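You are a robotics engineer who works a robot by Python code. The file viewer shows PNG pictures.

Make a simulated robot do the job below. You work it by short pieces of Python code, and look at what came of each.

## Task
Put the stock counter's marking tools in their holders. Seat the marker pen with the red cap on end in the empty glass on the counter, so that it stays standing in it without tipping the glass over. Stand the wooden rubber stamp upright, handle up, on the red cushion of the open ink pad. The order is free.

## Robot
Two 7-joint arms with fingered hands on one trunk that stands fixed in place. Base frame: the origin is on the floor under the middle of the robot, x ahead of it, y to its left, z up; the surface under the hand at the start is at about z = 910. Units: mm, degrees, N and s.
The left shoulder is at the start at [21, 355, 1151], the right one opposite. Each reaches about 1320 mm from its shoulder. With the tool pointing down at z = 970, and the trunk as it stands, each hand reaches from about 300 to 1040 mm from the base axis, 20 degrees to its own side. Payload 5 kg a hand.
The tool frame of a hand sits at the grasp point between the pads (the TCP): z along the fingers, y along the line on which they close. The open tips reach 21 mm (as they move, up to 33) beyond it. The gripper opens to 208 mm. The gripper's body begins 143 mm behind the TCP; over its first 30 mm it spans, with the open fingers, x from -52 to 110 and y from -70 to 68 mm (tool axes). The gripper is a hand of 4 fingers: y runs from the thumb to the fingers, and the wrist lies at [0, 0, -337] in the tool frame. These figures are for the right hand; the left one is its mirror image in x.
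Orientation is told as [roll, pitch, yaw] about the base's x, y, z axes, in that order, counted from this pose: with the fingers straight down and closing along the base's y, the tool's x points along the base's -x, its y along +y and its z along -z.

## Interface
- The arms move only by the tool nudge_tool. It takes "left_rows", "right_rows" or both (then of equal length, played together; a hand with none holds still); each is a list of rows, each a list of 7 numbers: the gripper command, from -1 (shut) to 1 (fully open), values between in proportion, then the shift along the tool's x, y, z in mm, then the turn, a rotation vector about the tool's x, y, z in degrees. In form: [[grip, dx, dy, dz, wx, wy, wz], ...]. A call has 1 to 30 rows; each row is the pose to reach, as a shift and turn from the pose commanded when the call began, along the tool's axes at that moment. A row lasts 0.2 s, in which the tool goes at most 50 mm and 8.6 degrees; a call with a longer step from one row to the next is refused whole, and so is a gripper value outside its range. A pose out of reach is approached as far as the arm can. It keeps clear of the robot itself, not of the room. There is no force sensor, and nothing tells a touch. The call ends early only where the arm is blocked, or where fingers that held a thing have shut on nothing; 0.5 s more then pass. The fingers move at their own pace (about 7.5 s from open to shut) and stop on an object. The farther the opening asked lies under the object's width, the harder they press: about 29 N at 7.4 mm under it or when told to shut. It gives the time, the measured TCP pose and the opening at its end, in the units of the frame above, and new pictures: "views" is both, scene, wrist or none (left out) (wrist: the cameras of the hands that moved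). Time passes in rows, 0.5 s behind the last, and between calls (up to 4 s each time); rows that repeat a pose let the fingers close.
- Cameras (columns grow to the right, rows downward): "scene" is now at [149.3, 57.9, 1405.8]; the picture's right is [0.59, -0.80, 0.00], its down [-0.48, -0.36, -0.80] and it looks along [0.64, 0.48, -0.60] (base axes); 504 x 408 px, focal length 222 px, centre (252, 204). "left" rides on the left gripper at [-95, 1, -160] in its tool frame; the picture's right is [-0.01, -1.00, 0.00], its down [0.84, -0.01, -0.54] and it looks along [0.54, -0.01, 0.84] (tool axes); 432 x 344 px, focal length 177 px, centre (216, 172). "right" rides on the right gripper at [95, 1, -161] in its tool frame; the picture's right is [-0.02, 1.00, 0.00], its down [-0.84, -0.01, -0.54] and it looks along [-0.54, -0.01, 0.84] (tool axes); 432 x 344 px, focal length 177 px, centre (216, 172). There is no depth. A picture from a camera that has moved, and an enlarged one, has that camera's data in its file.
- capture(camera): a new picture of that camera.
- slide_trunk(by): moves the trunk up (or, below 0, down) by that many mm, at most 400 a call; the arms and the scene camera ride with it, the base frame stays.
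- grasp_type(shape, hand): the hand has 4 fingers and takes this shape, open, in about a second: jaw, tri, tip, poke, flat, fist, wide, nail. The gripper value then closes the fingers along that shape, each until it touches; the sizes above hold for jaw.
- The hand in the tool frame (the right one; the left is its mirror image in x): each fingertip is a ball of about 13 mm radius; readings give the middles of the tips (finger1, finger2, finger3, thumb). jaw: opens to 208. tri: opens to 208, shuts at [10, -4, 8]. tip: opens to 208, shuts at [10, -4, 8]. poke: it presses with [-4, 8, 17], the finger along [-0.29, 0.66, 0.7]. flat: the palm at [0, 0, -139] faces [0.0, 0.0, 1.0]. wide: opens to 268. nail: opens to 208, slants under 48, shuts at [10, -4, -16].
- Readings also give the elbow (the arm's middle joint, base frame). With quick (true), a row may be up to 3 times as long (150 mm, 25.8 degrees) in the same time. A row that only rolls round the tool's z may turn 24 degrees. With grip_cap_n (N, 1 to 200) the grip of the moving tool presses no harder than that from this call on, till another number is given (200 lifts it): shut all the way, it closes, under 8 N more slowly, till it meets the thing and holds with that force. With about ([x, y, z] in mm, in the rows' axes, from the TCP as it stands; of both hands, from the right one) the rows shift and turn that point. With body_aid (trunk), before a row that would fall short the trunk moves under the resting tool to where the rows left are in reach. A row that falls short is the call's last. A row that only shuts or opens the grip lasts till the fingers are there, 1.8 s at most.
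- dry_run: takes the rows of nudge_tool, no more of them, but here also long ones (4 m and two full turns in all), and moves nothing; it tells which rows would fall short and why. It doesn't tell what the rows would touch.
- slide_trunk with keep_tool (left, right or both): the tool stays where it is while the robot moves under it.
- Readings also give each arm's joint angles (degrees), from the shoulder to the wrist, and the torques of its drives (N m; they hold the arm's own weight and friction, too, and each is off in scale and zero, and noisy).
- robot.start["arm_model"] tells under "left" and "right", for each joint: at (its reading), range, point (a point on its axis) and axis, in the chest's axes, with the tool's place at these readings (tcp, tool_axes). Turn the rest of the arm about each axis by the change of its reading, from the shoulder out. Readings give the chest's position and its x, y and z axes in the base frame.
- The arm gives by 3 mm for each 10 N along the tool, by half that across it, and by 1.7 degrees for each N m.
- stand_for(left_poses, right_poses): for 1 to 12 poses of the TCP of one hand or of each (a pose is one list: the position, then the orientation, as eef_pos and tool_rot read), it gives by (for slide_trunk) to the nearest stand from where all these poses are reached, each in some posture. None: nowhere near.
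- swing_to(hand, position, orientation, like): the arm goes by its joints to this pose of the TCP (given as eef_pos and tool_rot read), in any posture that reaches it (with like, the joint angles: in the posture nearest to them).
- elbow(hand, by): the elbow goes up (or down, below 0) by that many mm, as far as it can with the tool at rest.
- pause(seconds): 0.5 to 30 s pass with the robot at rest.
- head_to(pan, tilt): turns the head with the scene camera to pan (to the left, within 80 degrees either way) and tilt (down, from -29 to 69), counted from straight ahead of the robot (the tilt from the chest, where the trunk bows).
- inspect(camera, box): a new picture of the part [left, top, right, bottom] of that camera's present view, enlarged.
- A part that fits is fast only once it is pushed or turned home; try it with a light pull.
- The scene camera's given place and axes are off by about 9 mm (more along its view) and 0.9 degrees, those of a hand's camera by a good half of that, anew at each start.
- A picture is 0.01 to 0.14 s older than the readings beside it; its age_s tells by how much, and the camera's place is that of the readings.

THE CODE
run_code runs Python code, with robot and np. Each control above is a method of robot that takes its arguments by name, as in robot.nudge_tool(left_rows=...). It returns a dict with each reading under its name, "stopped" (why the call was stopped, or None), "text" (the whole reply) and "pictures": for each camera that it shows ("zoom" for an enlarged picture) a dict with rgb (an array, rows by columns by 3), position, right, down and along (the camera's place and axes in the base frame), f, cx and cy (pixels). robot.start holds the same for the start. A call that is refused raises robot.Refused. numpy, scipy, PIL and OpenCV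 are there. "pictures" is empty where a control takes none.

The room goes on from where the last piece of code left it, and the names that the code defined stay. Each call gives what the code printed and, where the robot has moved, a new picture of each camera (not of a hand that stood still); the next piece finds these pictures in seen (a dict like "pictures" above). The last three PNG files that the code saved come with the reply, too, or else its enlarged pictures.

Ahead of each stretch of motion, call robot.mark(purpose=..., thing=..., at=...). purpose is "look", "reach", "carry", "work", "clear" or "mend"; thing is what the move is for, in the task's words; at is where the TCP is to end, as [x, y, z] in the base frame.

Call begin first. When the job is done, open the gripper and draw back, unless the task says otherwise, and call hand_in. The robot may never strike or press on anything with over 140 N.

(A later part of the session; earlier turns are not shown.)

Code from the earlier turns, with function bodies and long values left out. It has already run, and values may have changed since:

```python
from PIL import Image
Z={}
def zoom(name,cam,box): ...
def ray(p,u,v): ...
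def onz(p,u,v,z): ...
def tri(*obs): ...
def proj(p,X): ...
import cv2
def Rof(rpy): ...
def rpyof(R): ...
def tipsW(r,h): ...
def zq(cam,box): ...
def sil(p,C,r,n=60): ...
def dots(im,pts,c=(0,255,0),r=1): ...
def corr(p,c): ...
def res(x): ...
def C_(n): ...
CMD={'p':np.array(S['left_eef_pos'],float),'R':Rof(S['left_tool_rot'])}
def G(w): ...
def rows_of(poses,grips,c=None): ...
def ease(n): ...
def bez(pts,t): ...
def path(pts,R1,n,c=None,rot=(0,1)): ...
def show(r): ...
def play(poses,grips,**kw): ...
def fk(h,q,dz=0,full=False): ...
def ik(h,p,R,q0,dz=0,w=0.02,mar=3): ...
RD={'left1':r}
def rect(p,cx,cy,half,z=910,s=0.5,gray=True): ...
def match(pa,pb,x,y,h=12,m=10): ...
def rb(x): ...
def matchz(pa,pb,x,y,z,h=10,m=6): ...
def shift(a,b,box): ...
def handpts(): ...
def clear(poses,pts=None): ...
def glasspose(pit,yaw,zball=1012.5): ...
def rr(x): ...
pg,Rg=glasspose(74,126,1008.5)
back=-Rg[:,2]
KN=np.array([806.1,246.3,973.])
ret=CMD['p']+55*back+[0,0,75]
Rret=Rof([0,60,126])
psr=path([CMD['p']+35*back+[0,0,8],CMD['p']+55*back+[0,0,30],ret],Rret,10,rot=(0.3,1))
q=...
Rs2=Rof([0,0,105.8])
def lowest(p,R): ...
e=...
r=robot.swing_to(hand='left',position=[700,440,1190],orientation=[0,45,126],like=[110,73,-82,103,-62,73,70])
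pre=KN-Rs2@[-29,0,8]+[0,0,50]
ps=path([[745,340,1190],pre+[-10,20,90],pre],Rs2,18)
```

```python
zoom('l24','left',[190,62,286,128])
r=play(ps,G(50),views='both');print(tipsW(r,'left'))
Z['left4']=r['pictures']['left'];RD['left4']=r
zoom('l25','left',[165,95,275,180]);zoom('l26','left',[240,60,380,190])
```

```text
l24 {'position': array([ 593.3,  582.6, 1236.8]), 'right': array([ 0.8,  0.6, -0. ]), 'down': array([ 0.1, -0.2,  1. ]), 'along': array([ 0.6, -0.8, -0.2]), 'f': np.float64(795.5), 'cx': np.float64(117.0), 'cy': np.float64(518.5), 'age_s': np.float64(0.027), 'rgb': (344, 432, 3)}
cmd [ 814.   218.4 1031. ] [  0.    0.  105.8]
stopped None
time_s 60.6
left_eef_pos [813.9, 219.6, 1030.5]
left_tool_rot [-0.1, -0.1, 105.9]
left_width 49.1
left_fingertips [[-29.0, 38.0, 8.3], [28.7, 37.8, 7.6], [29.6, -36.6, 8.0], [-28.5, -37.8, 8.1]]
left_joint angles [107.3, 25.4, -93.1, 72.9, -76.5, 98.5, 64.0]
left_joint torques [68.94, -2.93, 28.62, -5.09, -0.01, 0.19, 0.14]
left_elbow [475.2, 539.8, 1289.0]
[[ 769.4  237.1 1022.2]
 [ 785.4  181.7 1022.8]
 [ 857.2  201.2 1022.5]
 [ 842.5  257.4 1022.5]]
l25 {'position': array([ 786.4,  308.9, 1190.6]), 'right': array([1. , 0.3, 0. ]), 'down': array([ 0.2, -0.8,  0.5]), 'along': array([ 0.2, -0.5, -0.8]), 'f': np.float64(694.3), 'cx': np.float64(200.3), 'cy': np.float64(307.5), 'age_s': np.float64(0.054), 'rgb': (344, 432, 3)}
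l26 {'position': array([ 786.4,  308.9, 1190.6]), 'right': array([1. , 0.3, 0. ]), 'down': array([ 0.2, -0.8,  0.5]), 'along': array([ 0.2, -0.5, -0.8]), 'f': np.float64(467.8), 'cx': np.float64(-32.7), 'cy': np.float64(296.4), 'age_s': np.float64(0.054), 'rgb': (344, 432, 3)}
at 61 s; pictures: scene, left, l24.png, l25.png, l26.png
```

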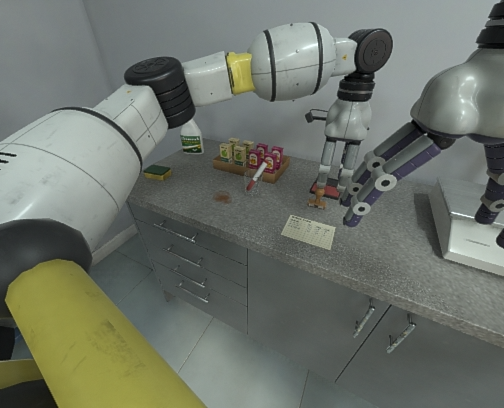

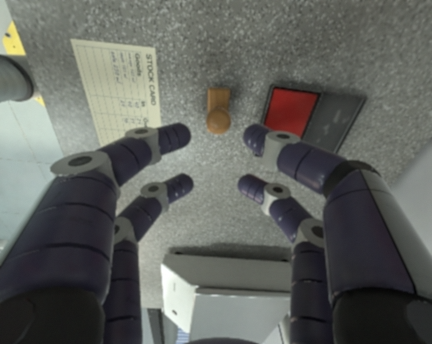

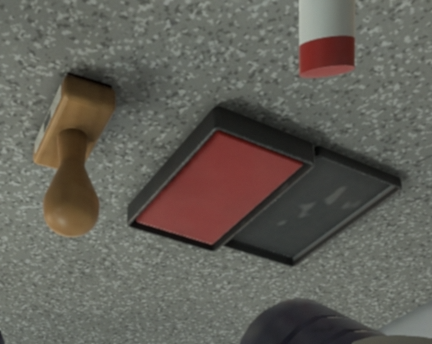

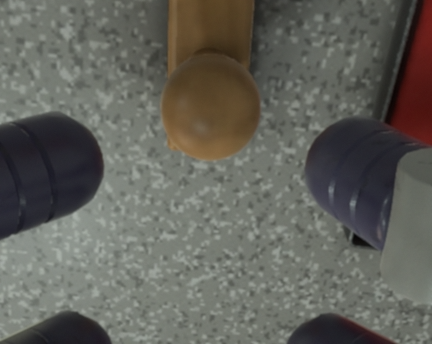

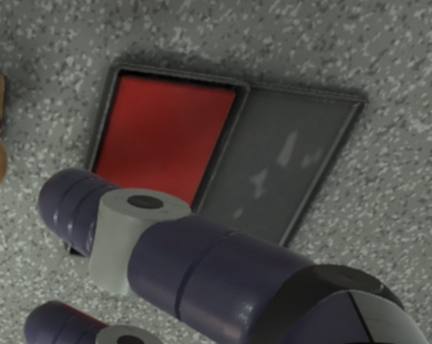

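```python
print('knob all',tri((C_('l21'),111,177),(C_('s4'),270,153),(C_('r1'),279,165),(C_('l24'),71,209),(C_('l25'),211,106)))
print('knob left',tri((C_('l21'),111,177),(C_('l24'),71,209),(C_('l25'),211,106)), onz(C_('l25'),211,106,973))
T=tipsW(r,'left');print('tips proj',proj(C_('l25'),T[0]),proj(C_('l25'),T[3]),(T[0]+T[3])/2)
im=cv2.resize(Z['l25']['rgb'],None,fx=2,fy=2,interpolation=cv2.INTER_CUBIC)
for t_ in T: dots(im,2*sil(C_('l25'),t_,12.5))
dots(im,2*sil(C_('l25'),KN,15.5),(255,255,0));Image.fromarray(im).save('o.png')
print('NL',tri((C_('l24'),218,131),(C_('l26'),122,75),(C_('s4'),178,134)))
print('FL',tri((C_('l24'),304,166),(C_('l26'),236,92),(C_('s4'),219,53),(C_('r1'),247,239)))
print('NR',tri((C_('l24'),135,221),(C_('s2'),341,249),(C_('r1'),137,164)))
print('FR',tri((C_('l24'),212,245),(C_('s2'),357,196),(C_('r1'),113,220)))
print('rim',tri((C_('l24'),215,127),(C_('l26'),117,67)),tri((C_('l24'),311,164),(C_('l26'),248,86)))
p=zoom('r3','right',[215,190,305,290])
im=cv2.resize(p['rgb'],None,fx=2,fy=2,interpolation=cv2.INTER_CUBIC)
for t_ in T: dots(im,2*sil(C_('r3'),t_,12.5))
dots(im,2*sil(C_('r3'),KN,15.5),(255,255,0));Image.fromarray(im).save('r3.png')
p=zoom('s23','scene',[290,165,352,215])
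im=p['rgb'].copy()
for t_ in T: dots(im,sil(C_('s23'),t_,12.5))
dots(im,sil(C_('s23'),KN,15.5),(255,255,0));Image.fromarray(im).save('s23.png')
```

```text
knob all (array([805.9, 246.5, 972.7]), [1.4, 0.6, 1.0, 1.6, 1.5])
knob left (array([805.6, 246.2, 971.9]), [0.7, 1.5, 1.8]) [806.8 247.8 973. ]
tips proj [ 59.2 161.1] [359.  167.9] [ 805.9  247.2 1022.4]
NL (array([870.3, 297.4, 925.6]), [1.4, 1.4, 1.0])
FL (array([930.3, 307.6, 925.8]), [1.0, 1.5, 0.8, 0.7])
NR (array([886.5, 198.6, 926. ]), [1.8, 0.6, 1.3])
FR (array([946.3, 209.4, 925.9]), [0.5, 0.6, 1.1])
rim (array([865.2, 300.5, 927. ]), [1.4, 1.4]) (array([933. , 311.8, 927.8]), [1.9, 1.9])
r3 {'position': array([ 484.1,  -38.8, 1309.3]), 'right': array([-0.4,  0.9, -0. ]), 'down': array([0.8, 0.3, 0.5]), 'along': array([ 0.5,  0.2, -0.8]), 'f': np.float64(608.1), 'cx': np.float64(64.6), 'cy': np.float64(-61.9), 'age_s': np.float64(0.051), 'rgb': (344, 432, 3)}
s23 {'position': array([ 149.3,   57.6, 1406.3]), 'right': array([ 0.6, -0.8, -0. ]), 'down': array([-0.5, -0.4, -0.8]), 'along': array([ 0.6,  0.5, -0.6]), 'f': np.float64(1803.5), 'cx': np.float64(-308.9), 'cy': np.float64(317.8), 'age_s': np.float64(0.036), 'rgb': (408, 504, 3)}
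at 61 s; pictures: o.png, r3.png, s23.png
```

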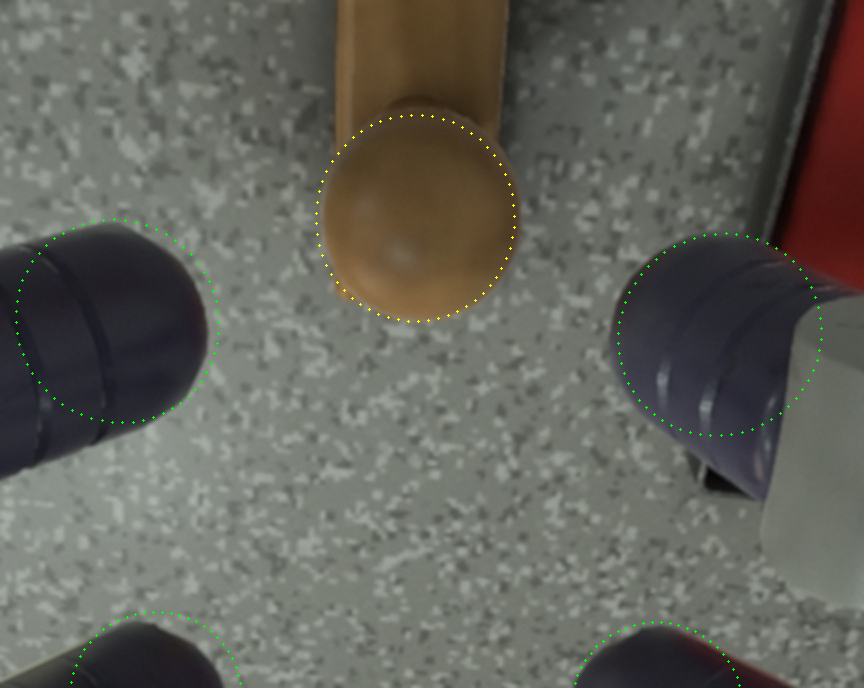

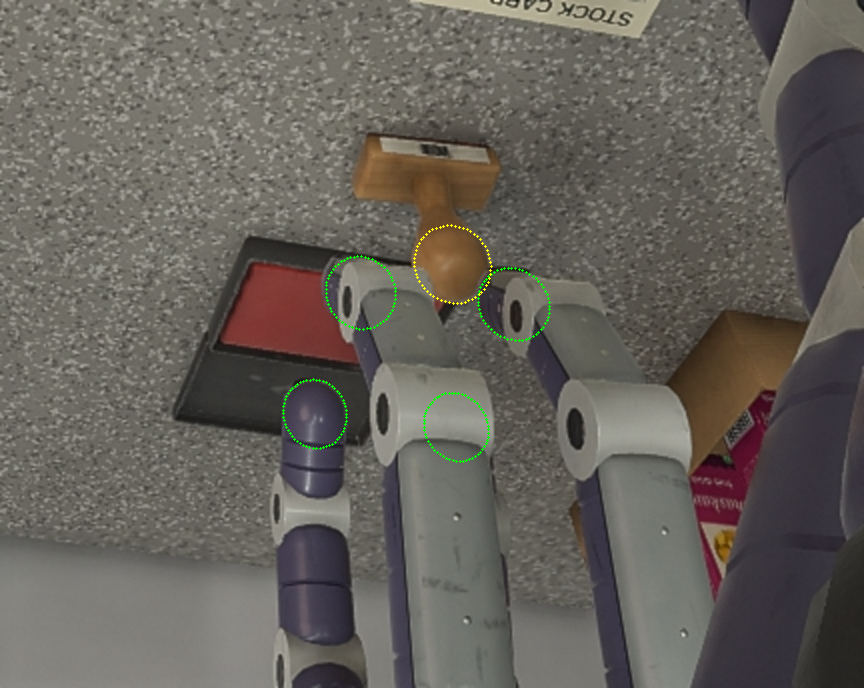

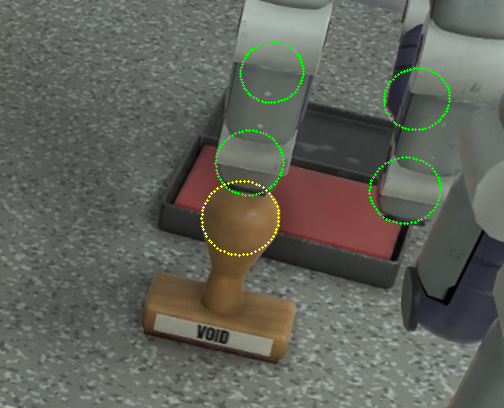

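```python
CU=np.array([908.4,253.3,925.8])
r=play(path([CMD['p']+[1.7,0.9,-51]],Rs2,8),G(40),views='both');print(tipsW(r,'left'))
zoom('l27','left',[165,100,275,185]);zoom('s24','scene',[290,165,352,215]);zoom('r4','right',[220,195,300,265]);
```

```text
cmd [815.7 219.3 980. ] [  0.    0.  105.8]
stopped None
time_s 62.4
left_eef_pos [814.9, 220.2, 979.0]
left_tool_rot [-0.1, -0.1, 105.9]
left_width 39.4
left_fingertips [[-29.7, 32.0, 7.8], [28.8, 31.3, 8.1], [28.8, -31.7, 8.5], [-29.7, -32.8, 9.2]]
left_joint angles [104.9, 26.3, -94.9, 75.2, -77.8, 94.9, 64.8]
left_joint torques [68.83, -3.48, 30.0, -4.89, -0.03, 0.09, 0.03]
left_elbow [479.0, 550.6, 1269.3]
[[776.  240.  971.2]
 [792.7 183.9 970.8]
 [853.3 201.2 970.5]
 [838.3 257.8 969.9]]
l27 {'position': array([ 787.2,  310.1, 1140.6]), 'right': array([1. , 0.3, 0. ]), 'down': array([ 0.2, -0.8,  0.5]), 'along': array([ 0.2, -0.5, -0.8]), 'f': np.float64(694.3), 'cx': np.float64(200.3), 'cy': np.float64(287.9), 'age_s': np.float64(0.042), 'rgb': (344, 432, 3)}
s24 {'position': array([ 149.3,   58. , 1406.5]), 'right': array([ 0.6, -0.8,  0. ]), 'down': array([-0.5, -0.4, -0.8]), 'along': array([ 0.6,  0.5, -0.6]), 'f': np.float64(1803.5), 'cx': np.float64(-308.9), 'cy': np.float64(317.8), 'age_s': np.float64(0.024), 'rgb': (408, 504, 3)}
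r4 {'position': array([ 484.1,  -38.5, 1309.2]), 'right': array([-0.4,  0.9, -0. ]), 'down': array([0.8, 0.3, 0.5]), 'along': array([ 0.5,  0.2, -0.8]), 'f': np.float64(868.8), 'cx': np.float64(-0.2), 'cy': np.float64(-113.0), 'age_s': np.float64(0.039), 'rgb': (344, 432, 3)}
at 62 s; pictures: scene, left, l27.png, s24.png, r4.png
```

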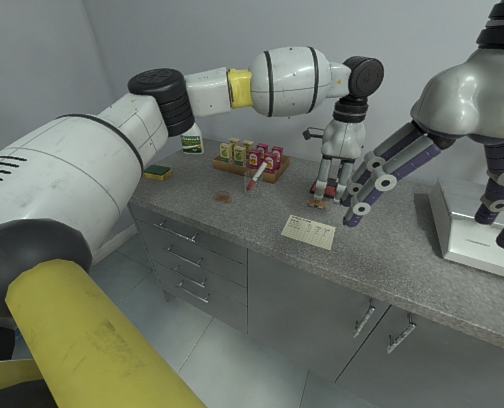

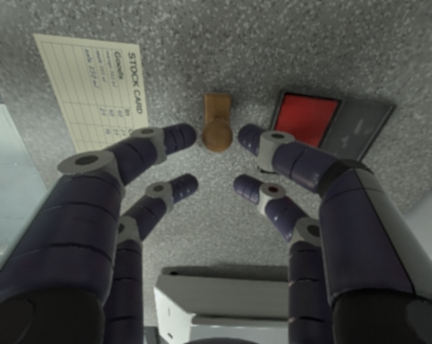

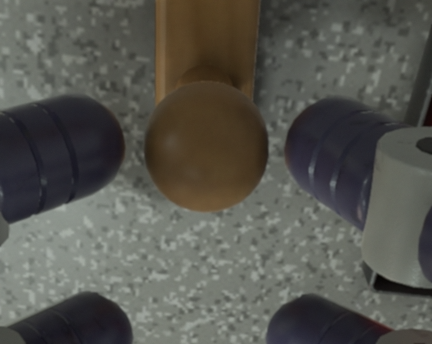

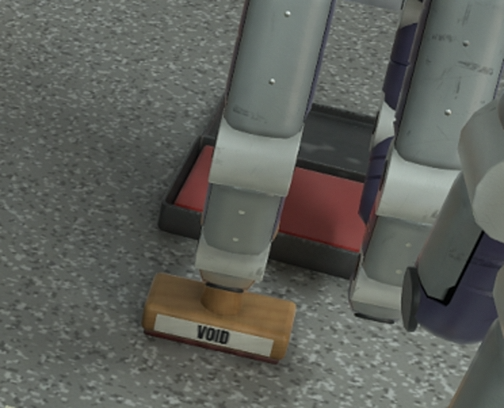

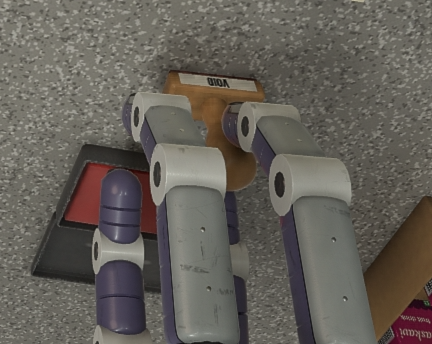

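```python
r=play([(CMD['p'].copy(),Rs2)]*2,-1,grip_cap_n=3.5);print(tipsW(r,'left'))
zoom('l28','left',[165,100,275,185]);zoom('s25','scene',[290,165,352,215]);
```

```text
cmd [815.7 219.3 980. ] [  0.    0.  105.8]
stopped None
time_s 64.9
left_eef_pos [815.0, 220.2, 979.2]
left_tool_rot [-0.1, 0.0, 105.9]
left_width 16.4
left_fingertips [[-29.2, 28.2, 8.3], [29.2, 13.4, 7.9], [28.3, -9.4, 8.2], [-28.6, -24.8, 7.2]]
left_joint angles [104.8, 26.3, -94.9, 75.1, -77.8, 94.8, 64.7]
left_joint torques [69.26, -3.76, 30.27, -4.48, 0.21, 0.24, -0.02]
left_elbow [479.0, 550.6, 1269.3]
[[779.9 240.6 970.9]
 [810.1 188.4 971.3]
 [831.8 195.6 971. ]
 [831.  254.5 972. ]]
l28 {'position': array([ 787.3,  310.2, 1140.7]), 'right': array([1. , 0.3, 0. ]), 'down': array([ 0.2, -0.8,  0.5]), 'along': array([ 0.2, -0.5, -0.8]), 'f': np.float64(694.3), 'cx': np.float64(200.3), 'cy': np.float64(287.9), 'age_s': np.float64(0.031), 'rgb': (344, 432, 3)}
s25 {'position': array([ 149.3,   57.9, 1406.5]), 'right': array([ 0.6, -0.8,  0. ]), 'down': array([-0.5, -0.4, -0.8]), 'along': array([ 0.6,  0.5, -0.6]), 'f': np.float64(1803.5), 'cx': np.float64(-308.9), 'cy': np.float64(317.8), 'age_s': np.float64(0.047), 'rgb': (408, 504, 3)}
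at 65 s; pictures: scene, left, l28.png, s25.png
```

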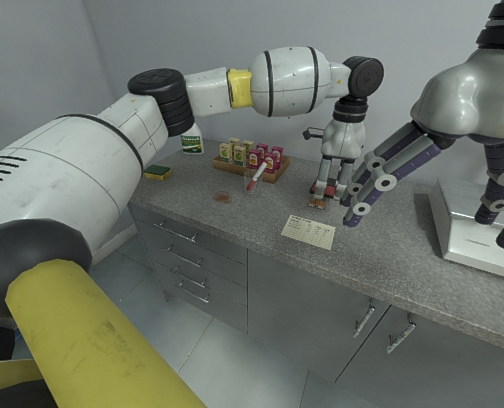

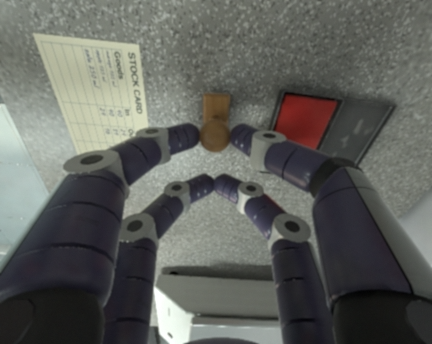

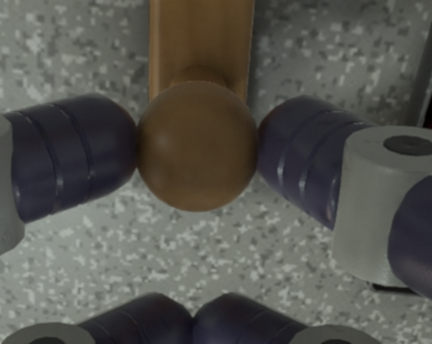

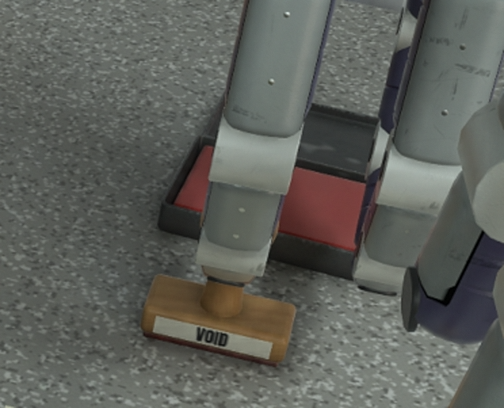

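```python
T=tipsW(r,'left');mid=(T[0]+T[3])/2
Rp2=Rof([0,0,100.3])
off=Rs2.T@(np.array([804.0,246.0,910])-CMD['p'])
place=CU-Rp2@off;print(off,place)
robot.mark(purpose='carry',thing='wooden rubber stamp',at=[float(x) for x in place])
r=play(path([CMD['p']+[0,0,14]],Rs2,4),-1)
zoom('l29','left',[165,100,275,185]);zoom('s26','scene',[290,165,352,215]);
```

```text
[-28.9   4.   70. ] [917.5 225.6 995.8]
cmd [815.7 219.3 994. ] [  0.    0.  105.8]
stopped None
time_s 66.0
left_eef_pos [817.6, 219.3, 994.2]
left_tool_rot [-0.1, 0.0, 105.9]
left_width 16.2
left_fingertips [[-29.2, 28.2, 8.3], [29.2, 13.4, 7.9], [28.3, -9.4, 8.2], [-28.6, -24.8, 7.2]]
left_joint angles [105.5, 26.0, -94.5, 74.4, -77.4, 95.7, 64.4]
left_joint torques [69.79, -3.66, 28.82, -4.6, 0.07, 0.29, -0.06]
left_elbow [478.6, 548.1, 1277.6]
l29 {'position': array([ 788.6,  309.5, 1154.2]), 'right': array([1. , 0.3, 0. ]), 'down': array([ 0.2, -0.8,  0.5]), 'along': array([ 0.2, -0.5, -0.8]), 'f': np.float64(694.3), 'cx': np.float64(200.3), 'cy': np.float64(287.9), 'age_s': np.float64(0.05), 'rgb': (344, 432, 3)}
s26 {'position': array([ 149.4,   57.9, 1406.5]), 'right': array([ 0.6, -0.8, -0. ]), 'down': array([-0.5, -0.4, -0.8]), 'along': array([ 0.6,  0.5, -0.6]), 'f': np.float64(1803.5), 'cx': np.float64(-308.9), 'cy': np.float64(317.8), 'age_s': np.float64(0.033), 'rgb': (408, 504, 3)}
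at 66 s; pictures: scene, left, l29.png, s26.png
```

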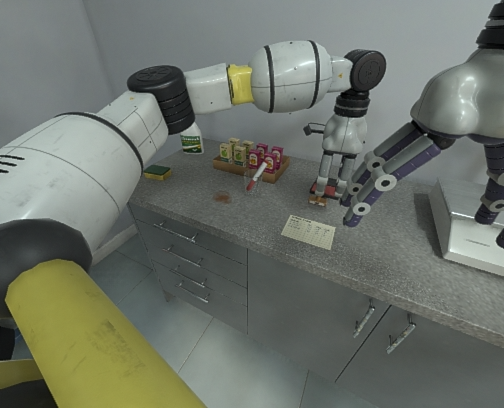

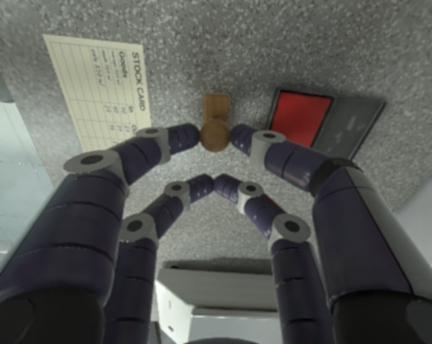

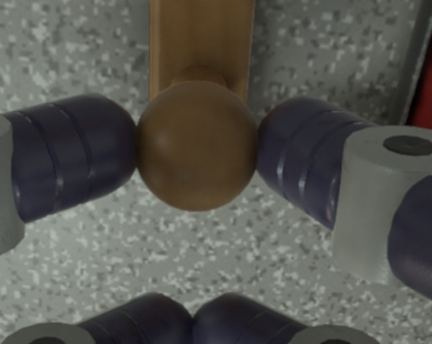

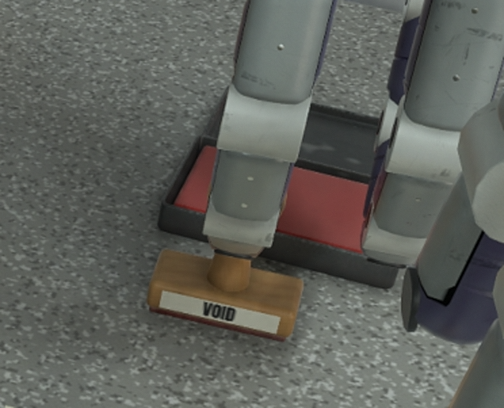

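```python
ps=path([CMD['p']+[0,0,38],place+[-1,0,38],place+[-1,0,7]],Rp2,14)
r=play(ps,-1,views='both')
zoom('l30','left',[160,60,290,190]);zoom('s27','scene',[296,160,358,210]);zoom('r5','right',[210,205,290,275]);
```

```text
cmd [ 916.5  225.6 1002.8] [  0.    0.  100.3]
stopped None
time_s 69.1
left_eef_pos [915.4, 226.8, 1001.9]
left_tool_rot [0.0, -0.4, 100.5]
left_width 16.2
left_fingertips [[-29.2, 28.2, 8.3], [29.2, 13.4, 7.9], [28.3, -9.4, 8.2], [-28.6, -24.8, 7.2]]
left_joint angles [103.8, 15.0, -94.7, 48.4, -79.5, 98.1, 44.0]
left_joint torques [77.49, -2.55, 23.37, -3.71, -0.02, 0.08, 0.03]
left_elbow [508.3, 453.5, 1265.9]
l30 {'position': array([ 898.2,  316.8, 1162.8]), 'right': array([1. , 0.2, 0. ]), 'down': array([ 0.2, -0.8,  0.5]), 'along': array([ 0.1, -0.5, -0.8]), 'f': np.float64(467.8), 'cx': np.float64(192.2), 'cy': np.float64(296.4), 'age_s': np.float64(0.025), 'rgb': (344, 432, 3)}
s27 {'position': array([ 149.4,   57.9, 1406.5]), 'right': array([ 0.6, -0.8,  0. ]), 'down': array([-0.5, -0.4, -0.8]), 'along': array([ 0.6,  0.5, -0.6]), 'f': np.float64(1803.5), 'cx': np.float64(-357.7), 'cy': np.float64(358.5), 'age_s': np.float64(0.04), 'rgb': (408, 504, 3)}
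r5 {'position': array([ 484.2,  -38.6, 1309.1]), 'right': array([-0.4,  0.9, -0. ]), 'down': array([0.8, 0.3, 0.5]), 'along': array([ 0.5,  0.2, -0.8]), 'f': np.float64(868.8), 'cx': np.float64(48.9), 'cy': np.float64(-162.2), 'age_s': np.float64(0.022), 'rgb': (344, 432, 3)}
at 69 s; pictures: scene, left, l30.png, s27.png, r5.png
```

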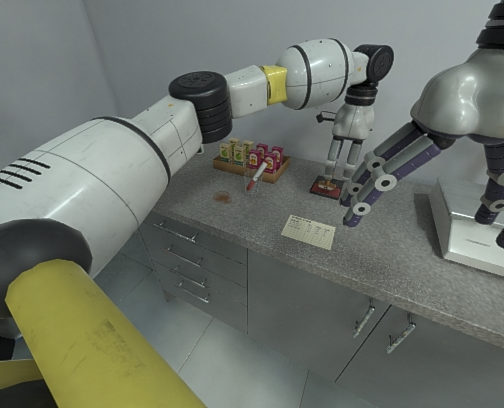

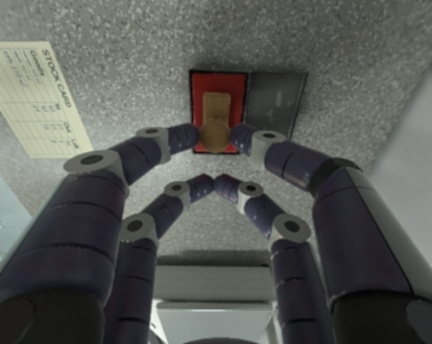

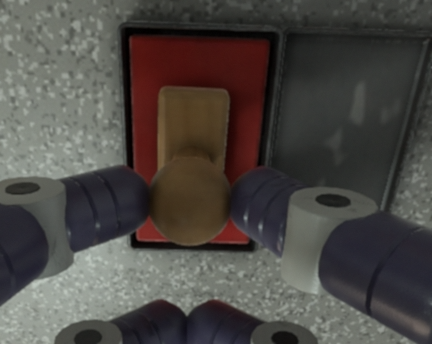

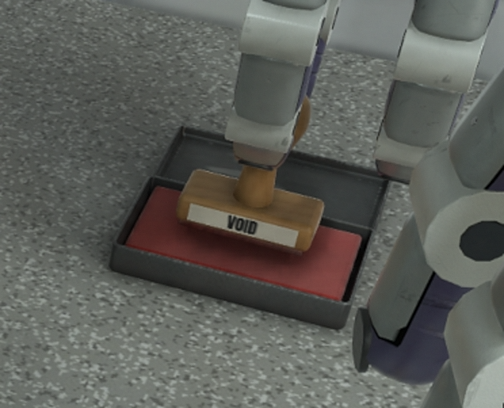

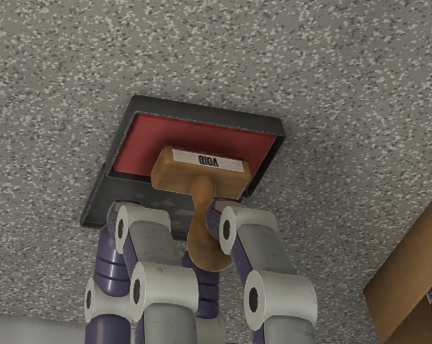

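```python
r=play(path([CMD['p']+[1.5,0,-7.8]],Rp2,4),-1)
zoom('l31','left',[160,60,290,190]);zoom('s28','scene',[296,160,358,210]);zoom('r6','right',[210,205,290,275]);
print('base',shift('l30','l31',(150,75,238,130)),'knob',shift('l30','l31',(165,145,220,200)),'finger',shift('l30','l31',(290,185,370,240)))
```

```text
cmd [918.  225.6 995. ] [  0.    0.  100.3]
stopped None
time_s 70.2
left_eef_pos [917.9, 224.1, 994.8]
left_tool_rot [0.0, -0.3, 100.5]
left_width 16.3
left_fingertips [[-29.2, 28.2, 8.3], [29.2, 13.4, 7.9], [28.3, -9.4, 8.2], [-28.6, -24.8, 7.2]]
left_joint angles [103.4, 14.8, -94.8, 48.1, -79.6, 97.7, 43.9]
left_joint torques [77.19, -2.29, 23.59, -4.71, -0.16, 0.24, 0.15]
left_elbow [510.3, 451.3, 1261.9]
l31 {'position': array([ 899.7,  316.7, 1155.7]), 'right': array([1. , 0.2, 0. ]), 'down': array([ 0.2, -0.8,  0.5]), 'along': array([ 0.1, -0.5, -0.8]), 'f': np.float64(467.8), 'cx': np.float64(192.2), 'cy': np.float64(296.4), 'age_s': np.float64(0.027), 'rgb': (344, 432, 3)}
s28 {'position': array([ 149.4,   57.9, 1406.4]), 'right': array([ 0.6, -0.8, -0. ]), 'down': array([-0.5, -0.4, -0.8]), 'along': array([ 0.6,  0.5, -0.6]), 'f': np.float64(1803.5), 'cx': np.float64(-357.7), 'cy': np.float64(358.5), 'age_s': np.float64(0.043), 'rgb': (408, 504, 3)}
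r6 {'position': array([ 484.2,  -38.6, 1309.1]), 'right': array([-0.4,  0.9, -0. ]), 'down': array([0.8, 0.3, 0.5]), 'along': array([ 0.5,  0.2, -0.8]), 'f': np.float64(868.8), 'cx': np.float64(48.9), 'cy': np.float64(-162.2), 'age_s': np.float64(0.025), 'rgb': (344, 432, 3)}
base [-0.38, 0.45] knob [-0.65, -0.39] finger [0.23, 0.05]
at 70 s; pictures: scene, left, l31.png, s28.png, r6.png
```

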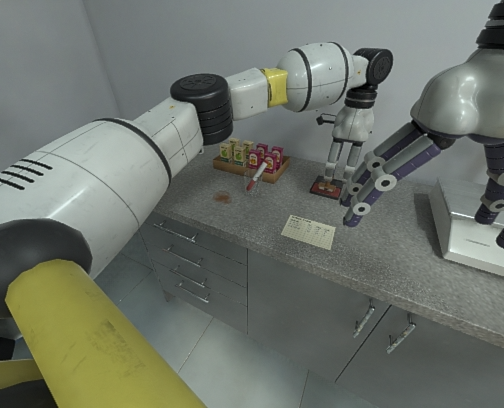

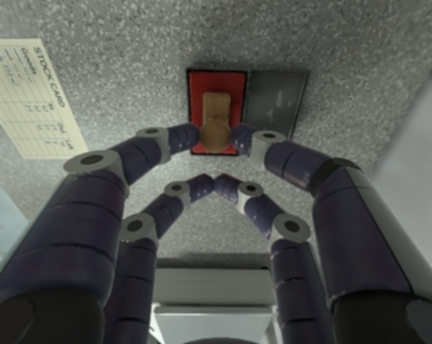

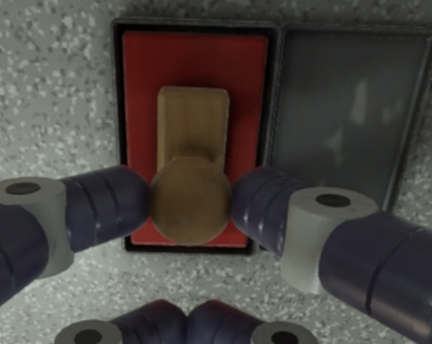

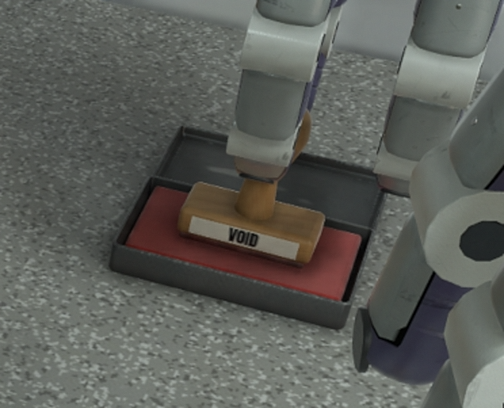

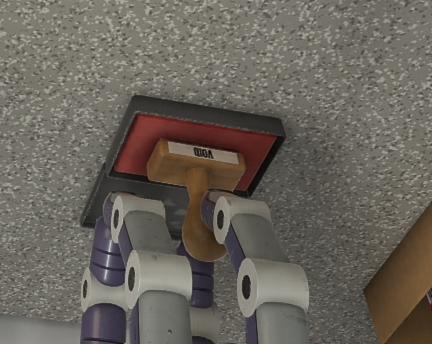

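```python
end=np.array([850,225,1115.]);p0=CMD['p'].copy()
ps=path([p0+[0,0,60],p0+[0,0,110],end],Rp2,14)
print(robot.dry_run(left_rows=rows_of(ps,1))['text'])
robot.mark(purpose='clear',thing='wooden rubber stamp',at=end.tolist())
r=play([(p0,Rp2)],G(48))
if r['left_width']>42:
    r=play(ps,1,grip_cap_n=200,views='both')
zoom('s29','scene',[296,160,358,210]);zoom('s30','scene',[215,140,295,205]);zoom('r7','right',[210,205,290,275]);
```

```text
every row is in reach
left fingertips at the last pose, as now bent (base frame): [[817.0, 249.0, 1107.0], [842.0, 194.0, 1107.0], [864.0, 198.0, 1107.0], [869.0, 258.0, 1107.0]]
cmd [918.  225.6 995. ] [  0.    0.  100.3]
stopped None
time_s 71.4
left_eef_pos [917.8, 224.2, 995.1]
left_tool_rot [-0.1, -0.4, 100.5]
left_width 48.3
left_fingertips [[-28.2, 37.1, 7.8], [28.9, 35.6, 8.1], [28.3, -37.5, 9.5], [-28.7, -38.3, 8.6]]
left_joint angles [103.4, 14.9, -94.8, 48.2, -79.7, 97.7, 44.0]
left_joint torques [76.13, -3.16, 23.27, -3.77, 0.04, 0.1, 0.04]
left_elbow [510.3, 451.3, 1261.9]
cmd [ 850.  225. 1115.] [  0.    0.  100.3]
stopped None
time_s 74.5
left_eef_pos [849.5, 224.1, 1113.7]
left_tool_rot [-0.3, -0.2, 100.5]
left_width 207.1
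left_fingertips [[-28.7, 116.7, 8.0], [28.4, 117.1, 7.4], [28.9, -116.6, 7.7], [-29.3, -116.6, 8.2]]
left_joint angles [110.8, 19.7, -91.5, 58.9, -76.2, 104.5, 51.2]
left_joint torques [70.53, -3.08, 25.1, -4.74, 0.11, 0.16, -0.03]
left_elbow [479.0, 492.5, 1324.8]
s29 {'position': array([ 149.3,   57.9, 1406.5]), 'right': array([ 0.6, -0.8,  0. ]), 'down': array([-0.5, -0.4, -0.8]), 'along': array([ 0.6,  0.5, -0.6]), 'f': np.float64(1803.5), 'cx': np.float64(-357.7), 'cy': np.float64(358.5), 'age_s': np.float64(0.054), 'rgb': (408, 504, 3)}
s30 {'position': array([ 149.3,   57.9, 1406.5]), 'right': array([ 0.6, -0.8,  0. ]), 'down': array([-0.5, -0.4, -0.8]), 'along': array([ 0.6,  0.5, -0.6]), 'f': np.float64(1392.6), 'cx': np.float64(233.2), 'cy': np.float64(401.7), 'age_s': np.float64(0.054), 'rgb': (408, 504, 3)}
r7 {'position': array([ 484.2,  -38.7, 1309.2]), 'right': array([-0.4,  0.9, -0. ]), 'down': array([0.8, 0.3, 0.5]), 'along': array([ 0.5,  0.2, -0.8]), 'f': np.float64(868.8), 'cx': np.float64(48.9), 'cy': np.float64(-162.2), 'age_s': np.float64(0.035), 'rgb': (344, 432, 3)}
at 75 s; pictures: scene, left, s29.png, s30.png, r7.png
```

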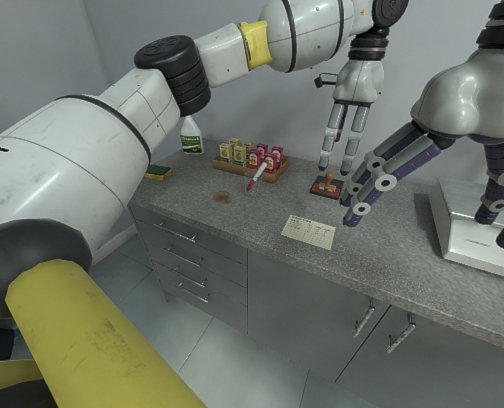

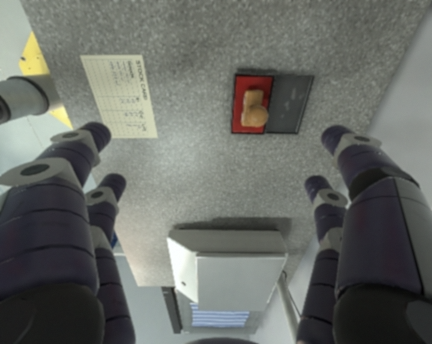

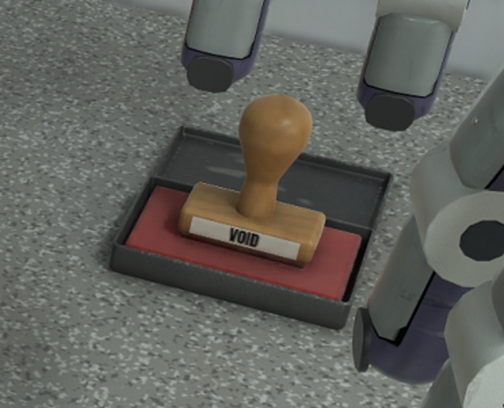

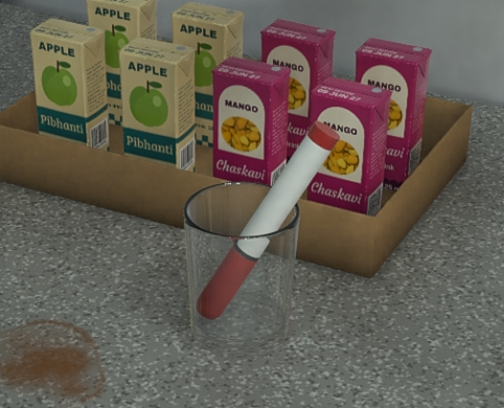

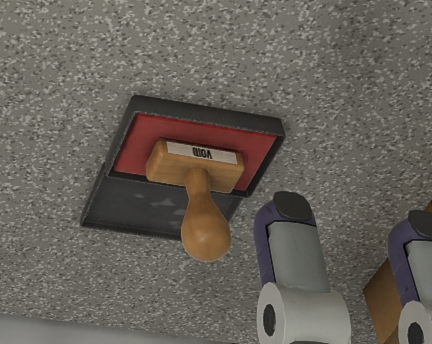

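```python
top,e1=tri((C_('s22'),319,182),(C_('l23'),230,274));foot,e2=tri((C_('s22'),211,346),(C_('l23'),215,41))
d=top-foot;print(top,foot,e1,e2,'length',np.linalg.norm(d),'lean',np.degrees(np.arccos(d[2]/np.linalg.norm(d))))
print('expected now',proj(C_('s30'),top),proj(C_('s30'),foot),'seen about (324,133) (208,311)')
print('rim now',onz(C_('s30'),241.5,211,994.5),'rim at start',onz(C_('s5'),228,252.5,994.5))
print('knob',tri((C_('s29'),275,130),(C_('r7'),206,236)))
```

```text
[ 772.9  445.5 1041.7] [724.5 492.3 925.6] [1.5, 1.5] [1.6, 1.6] length 134.16316580759587 lean 30.115977213038455
expected now [323.7 132. ] [207.1 313.4] seen about (324,133) (208,311)
rim now [739.8 478.4 994.5] rim at start [740.9 478.8 994.5]
knob (array([910. , 252.3, 986.1]), [0.8, 0.8])
at 75 s; pictures: none, as the robot has not moved
```

Request:
hand_in()

```text
Handed in.
```

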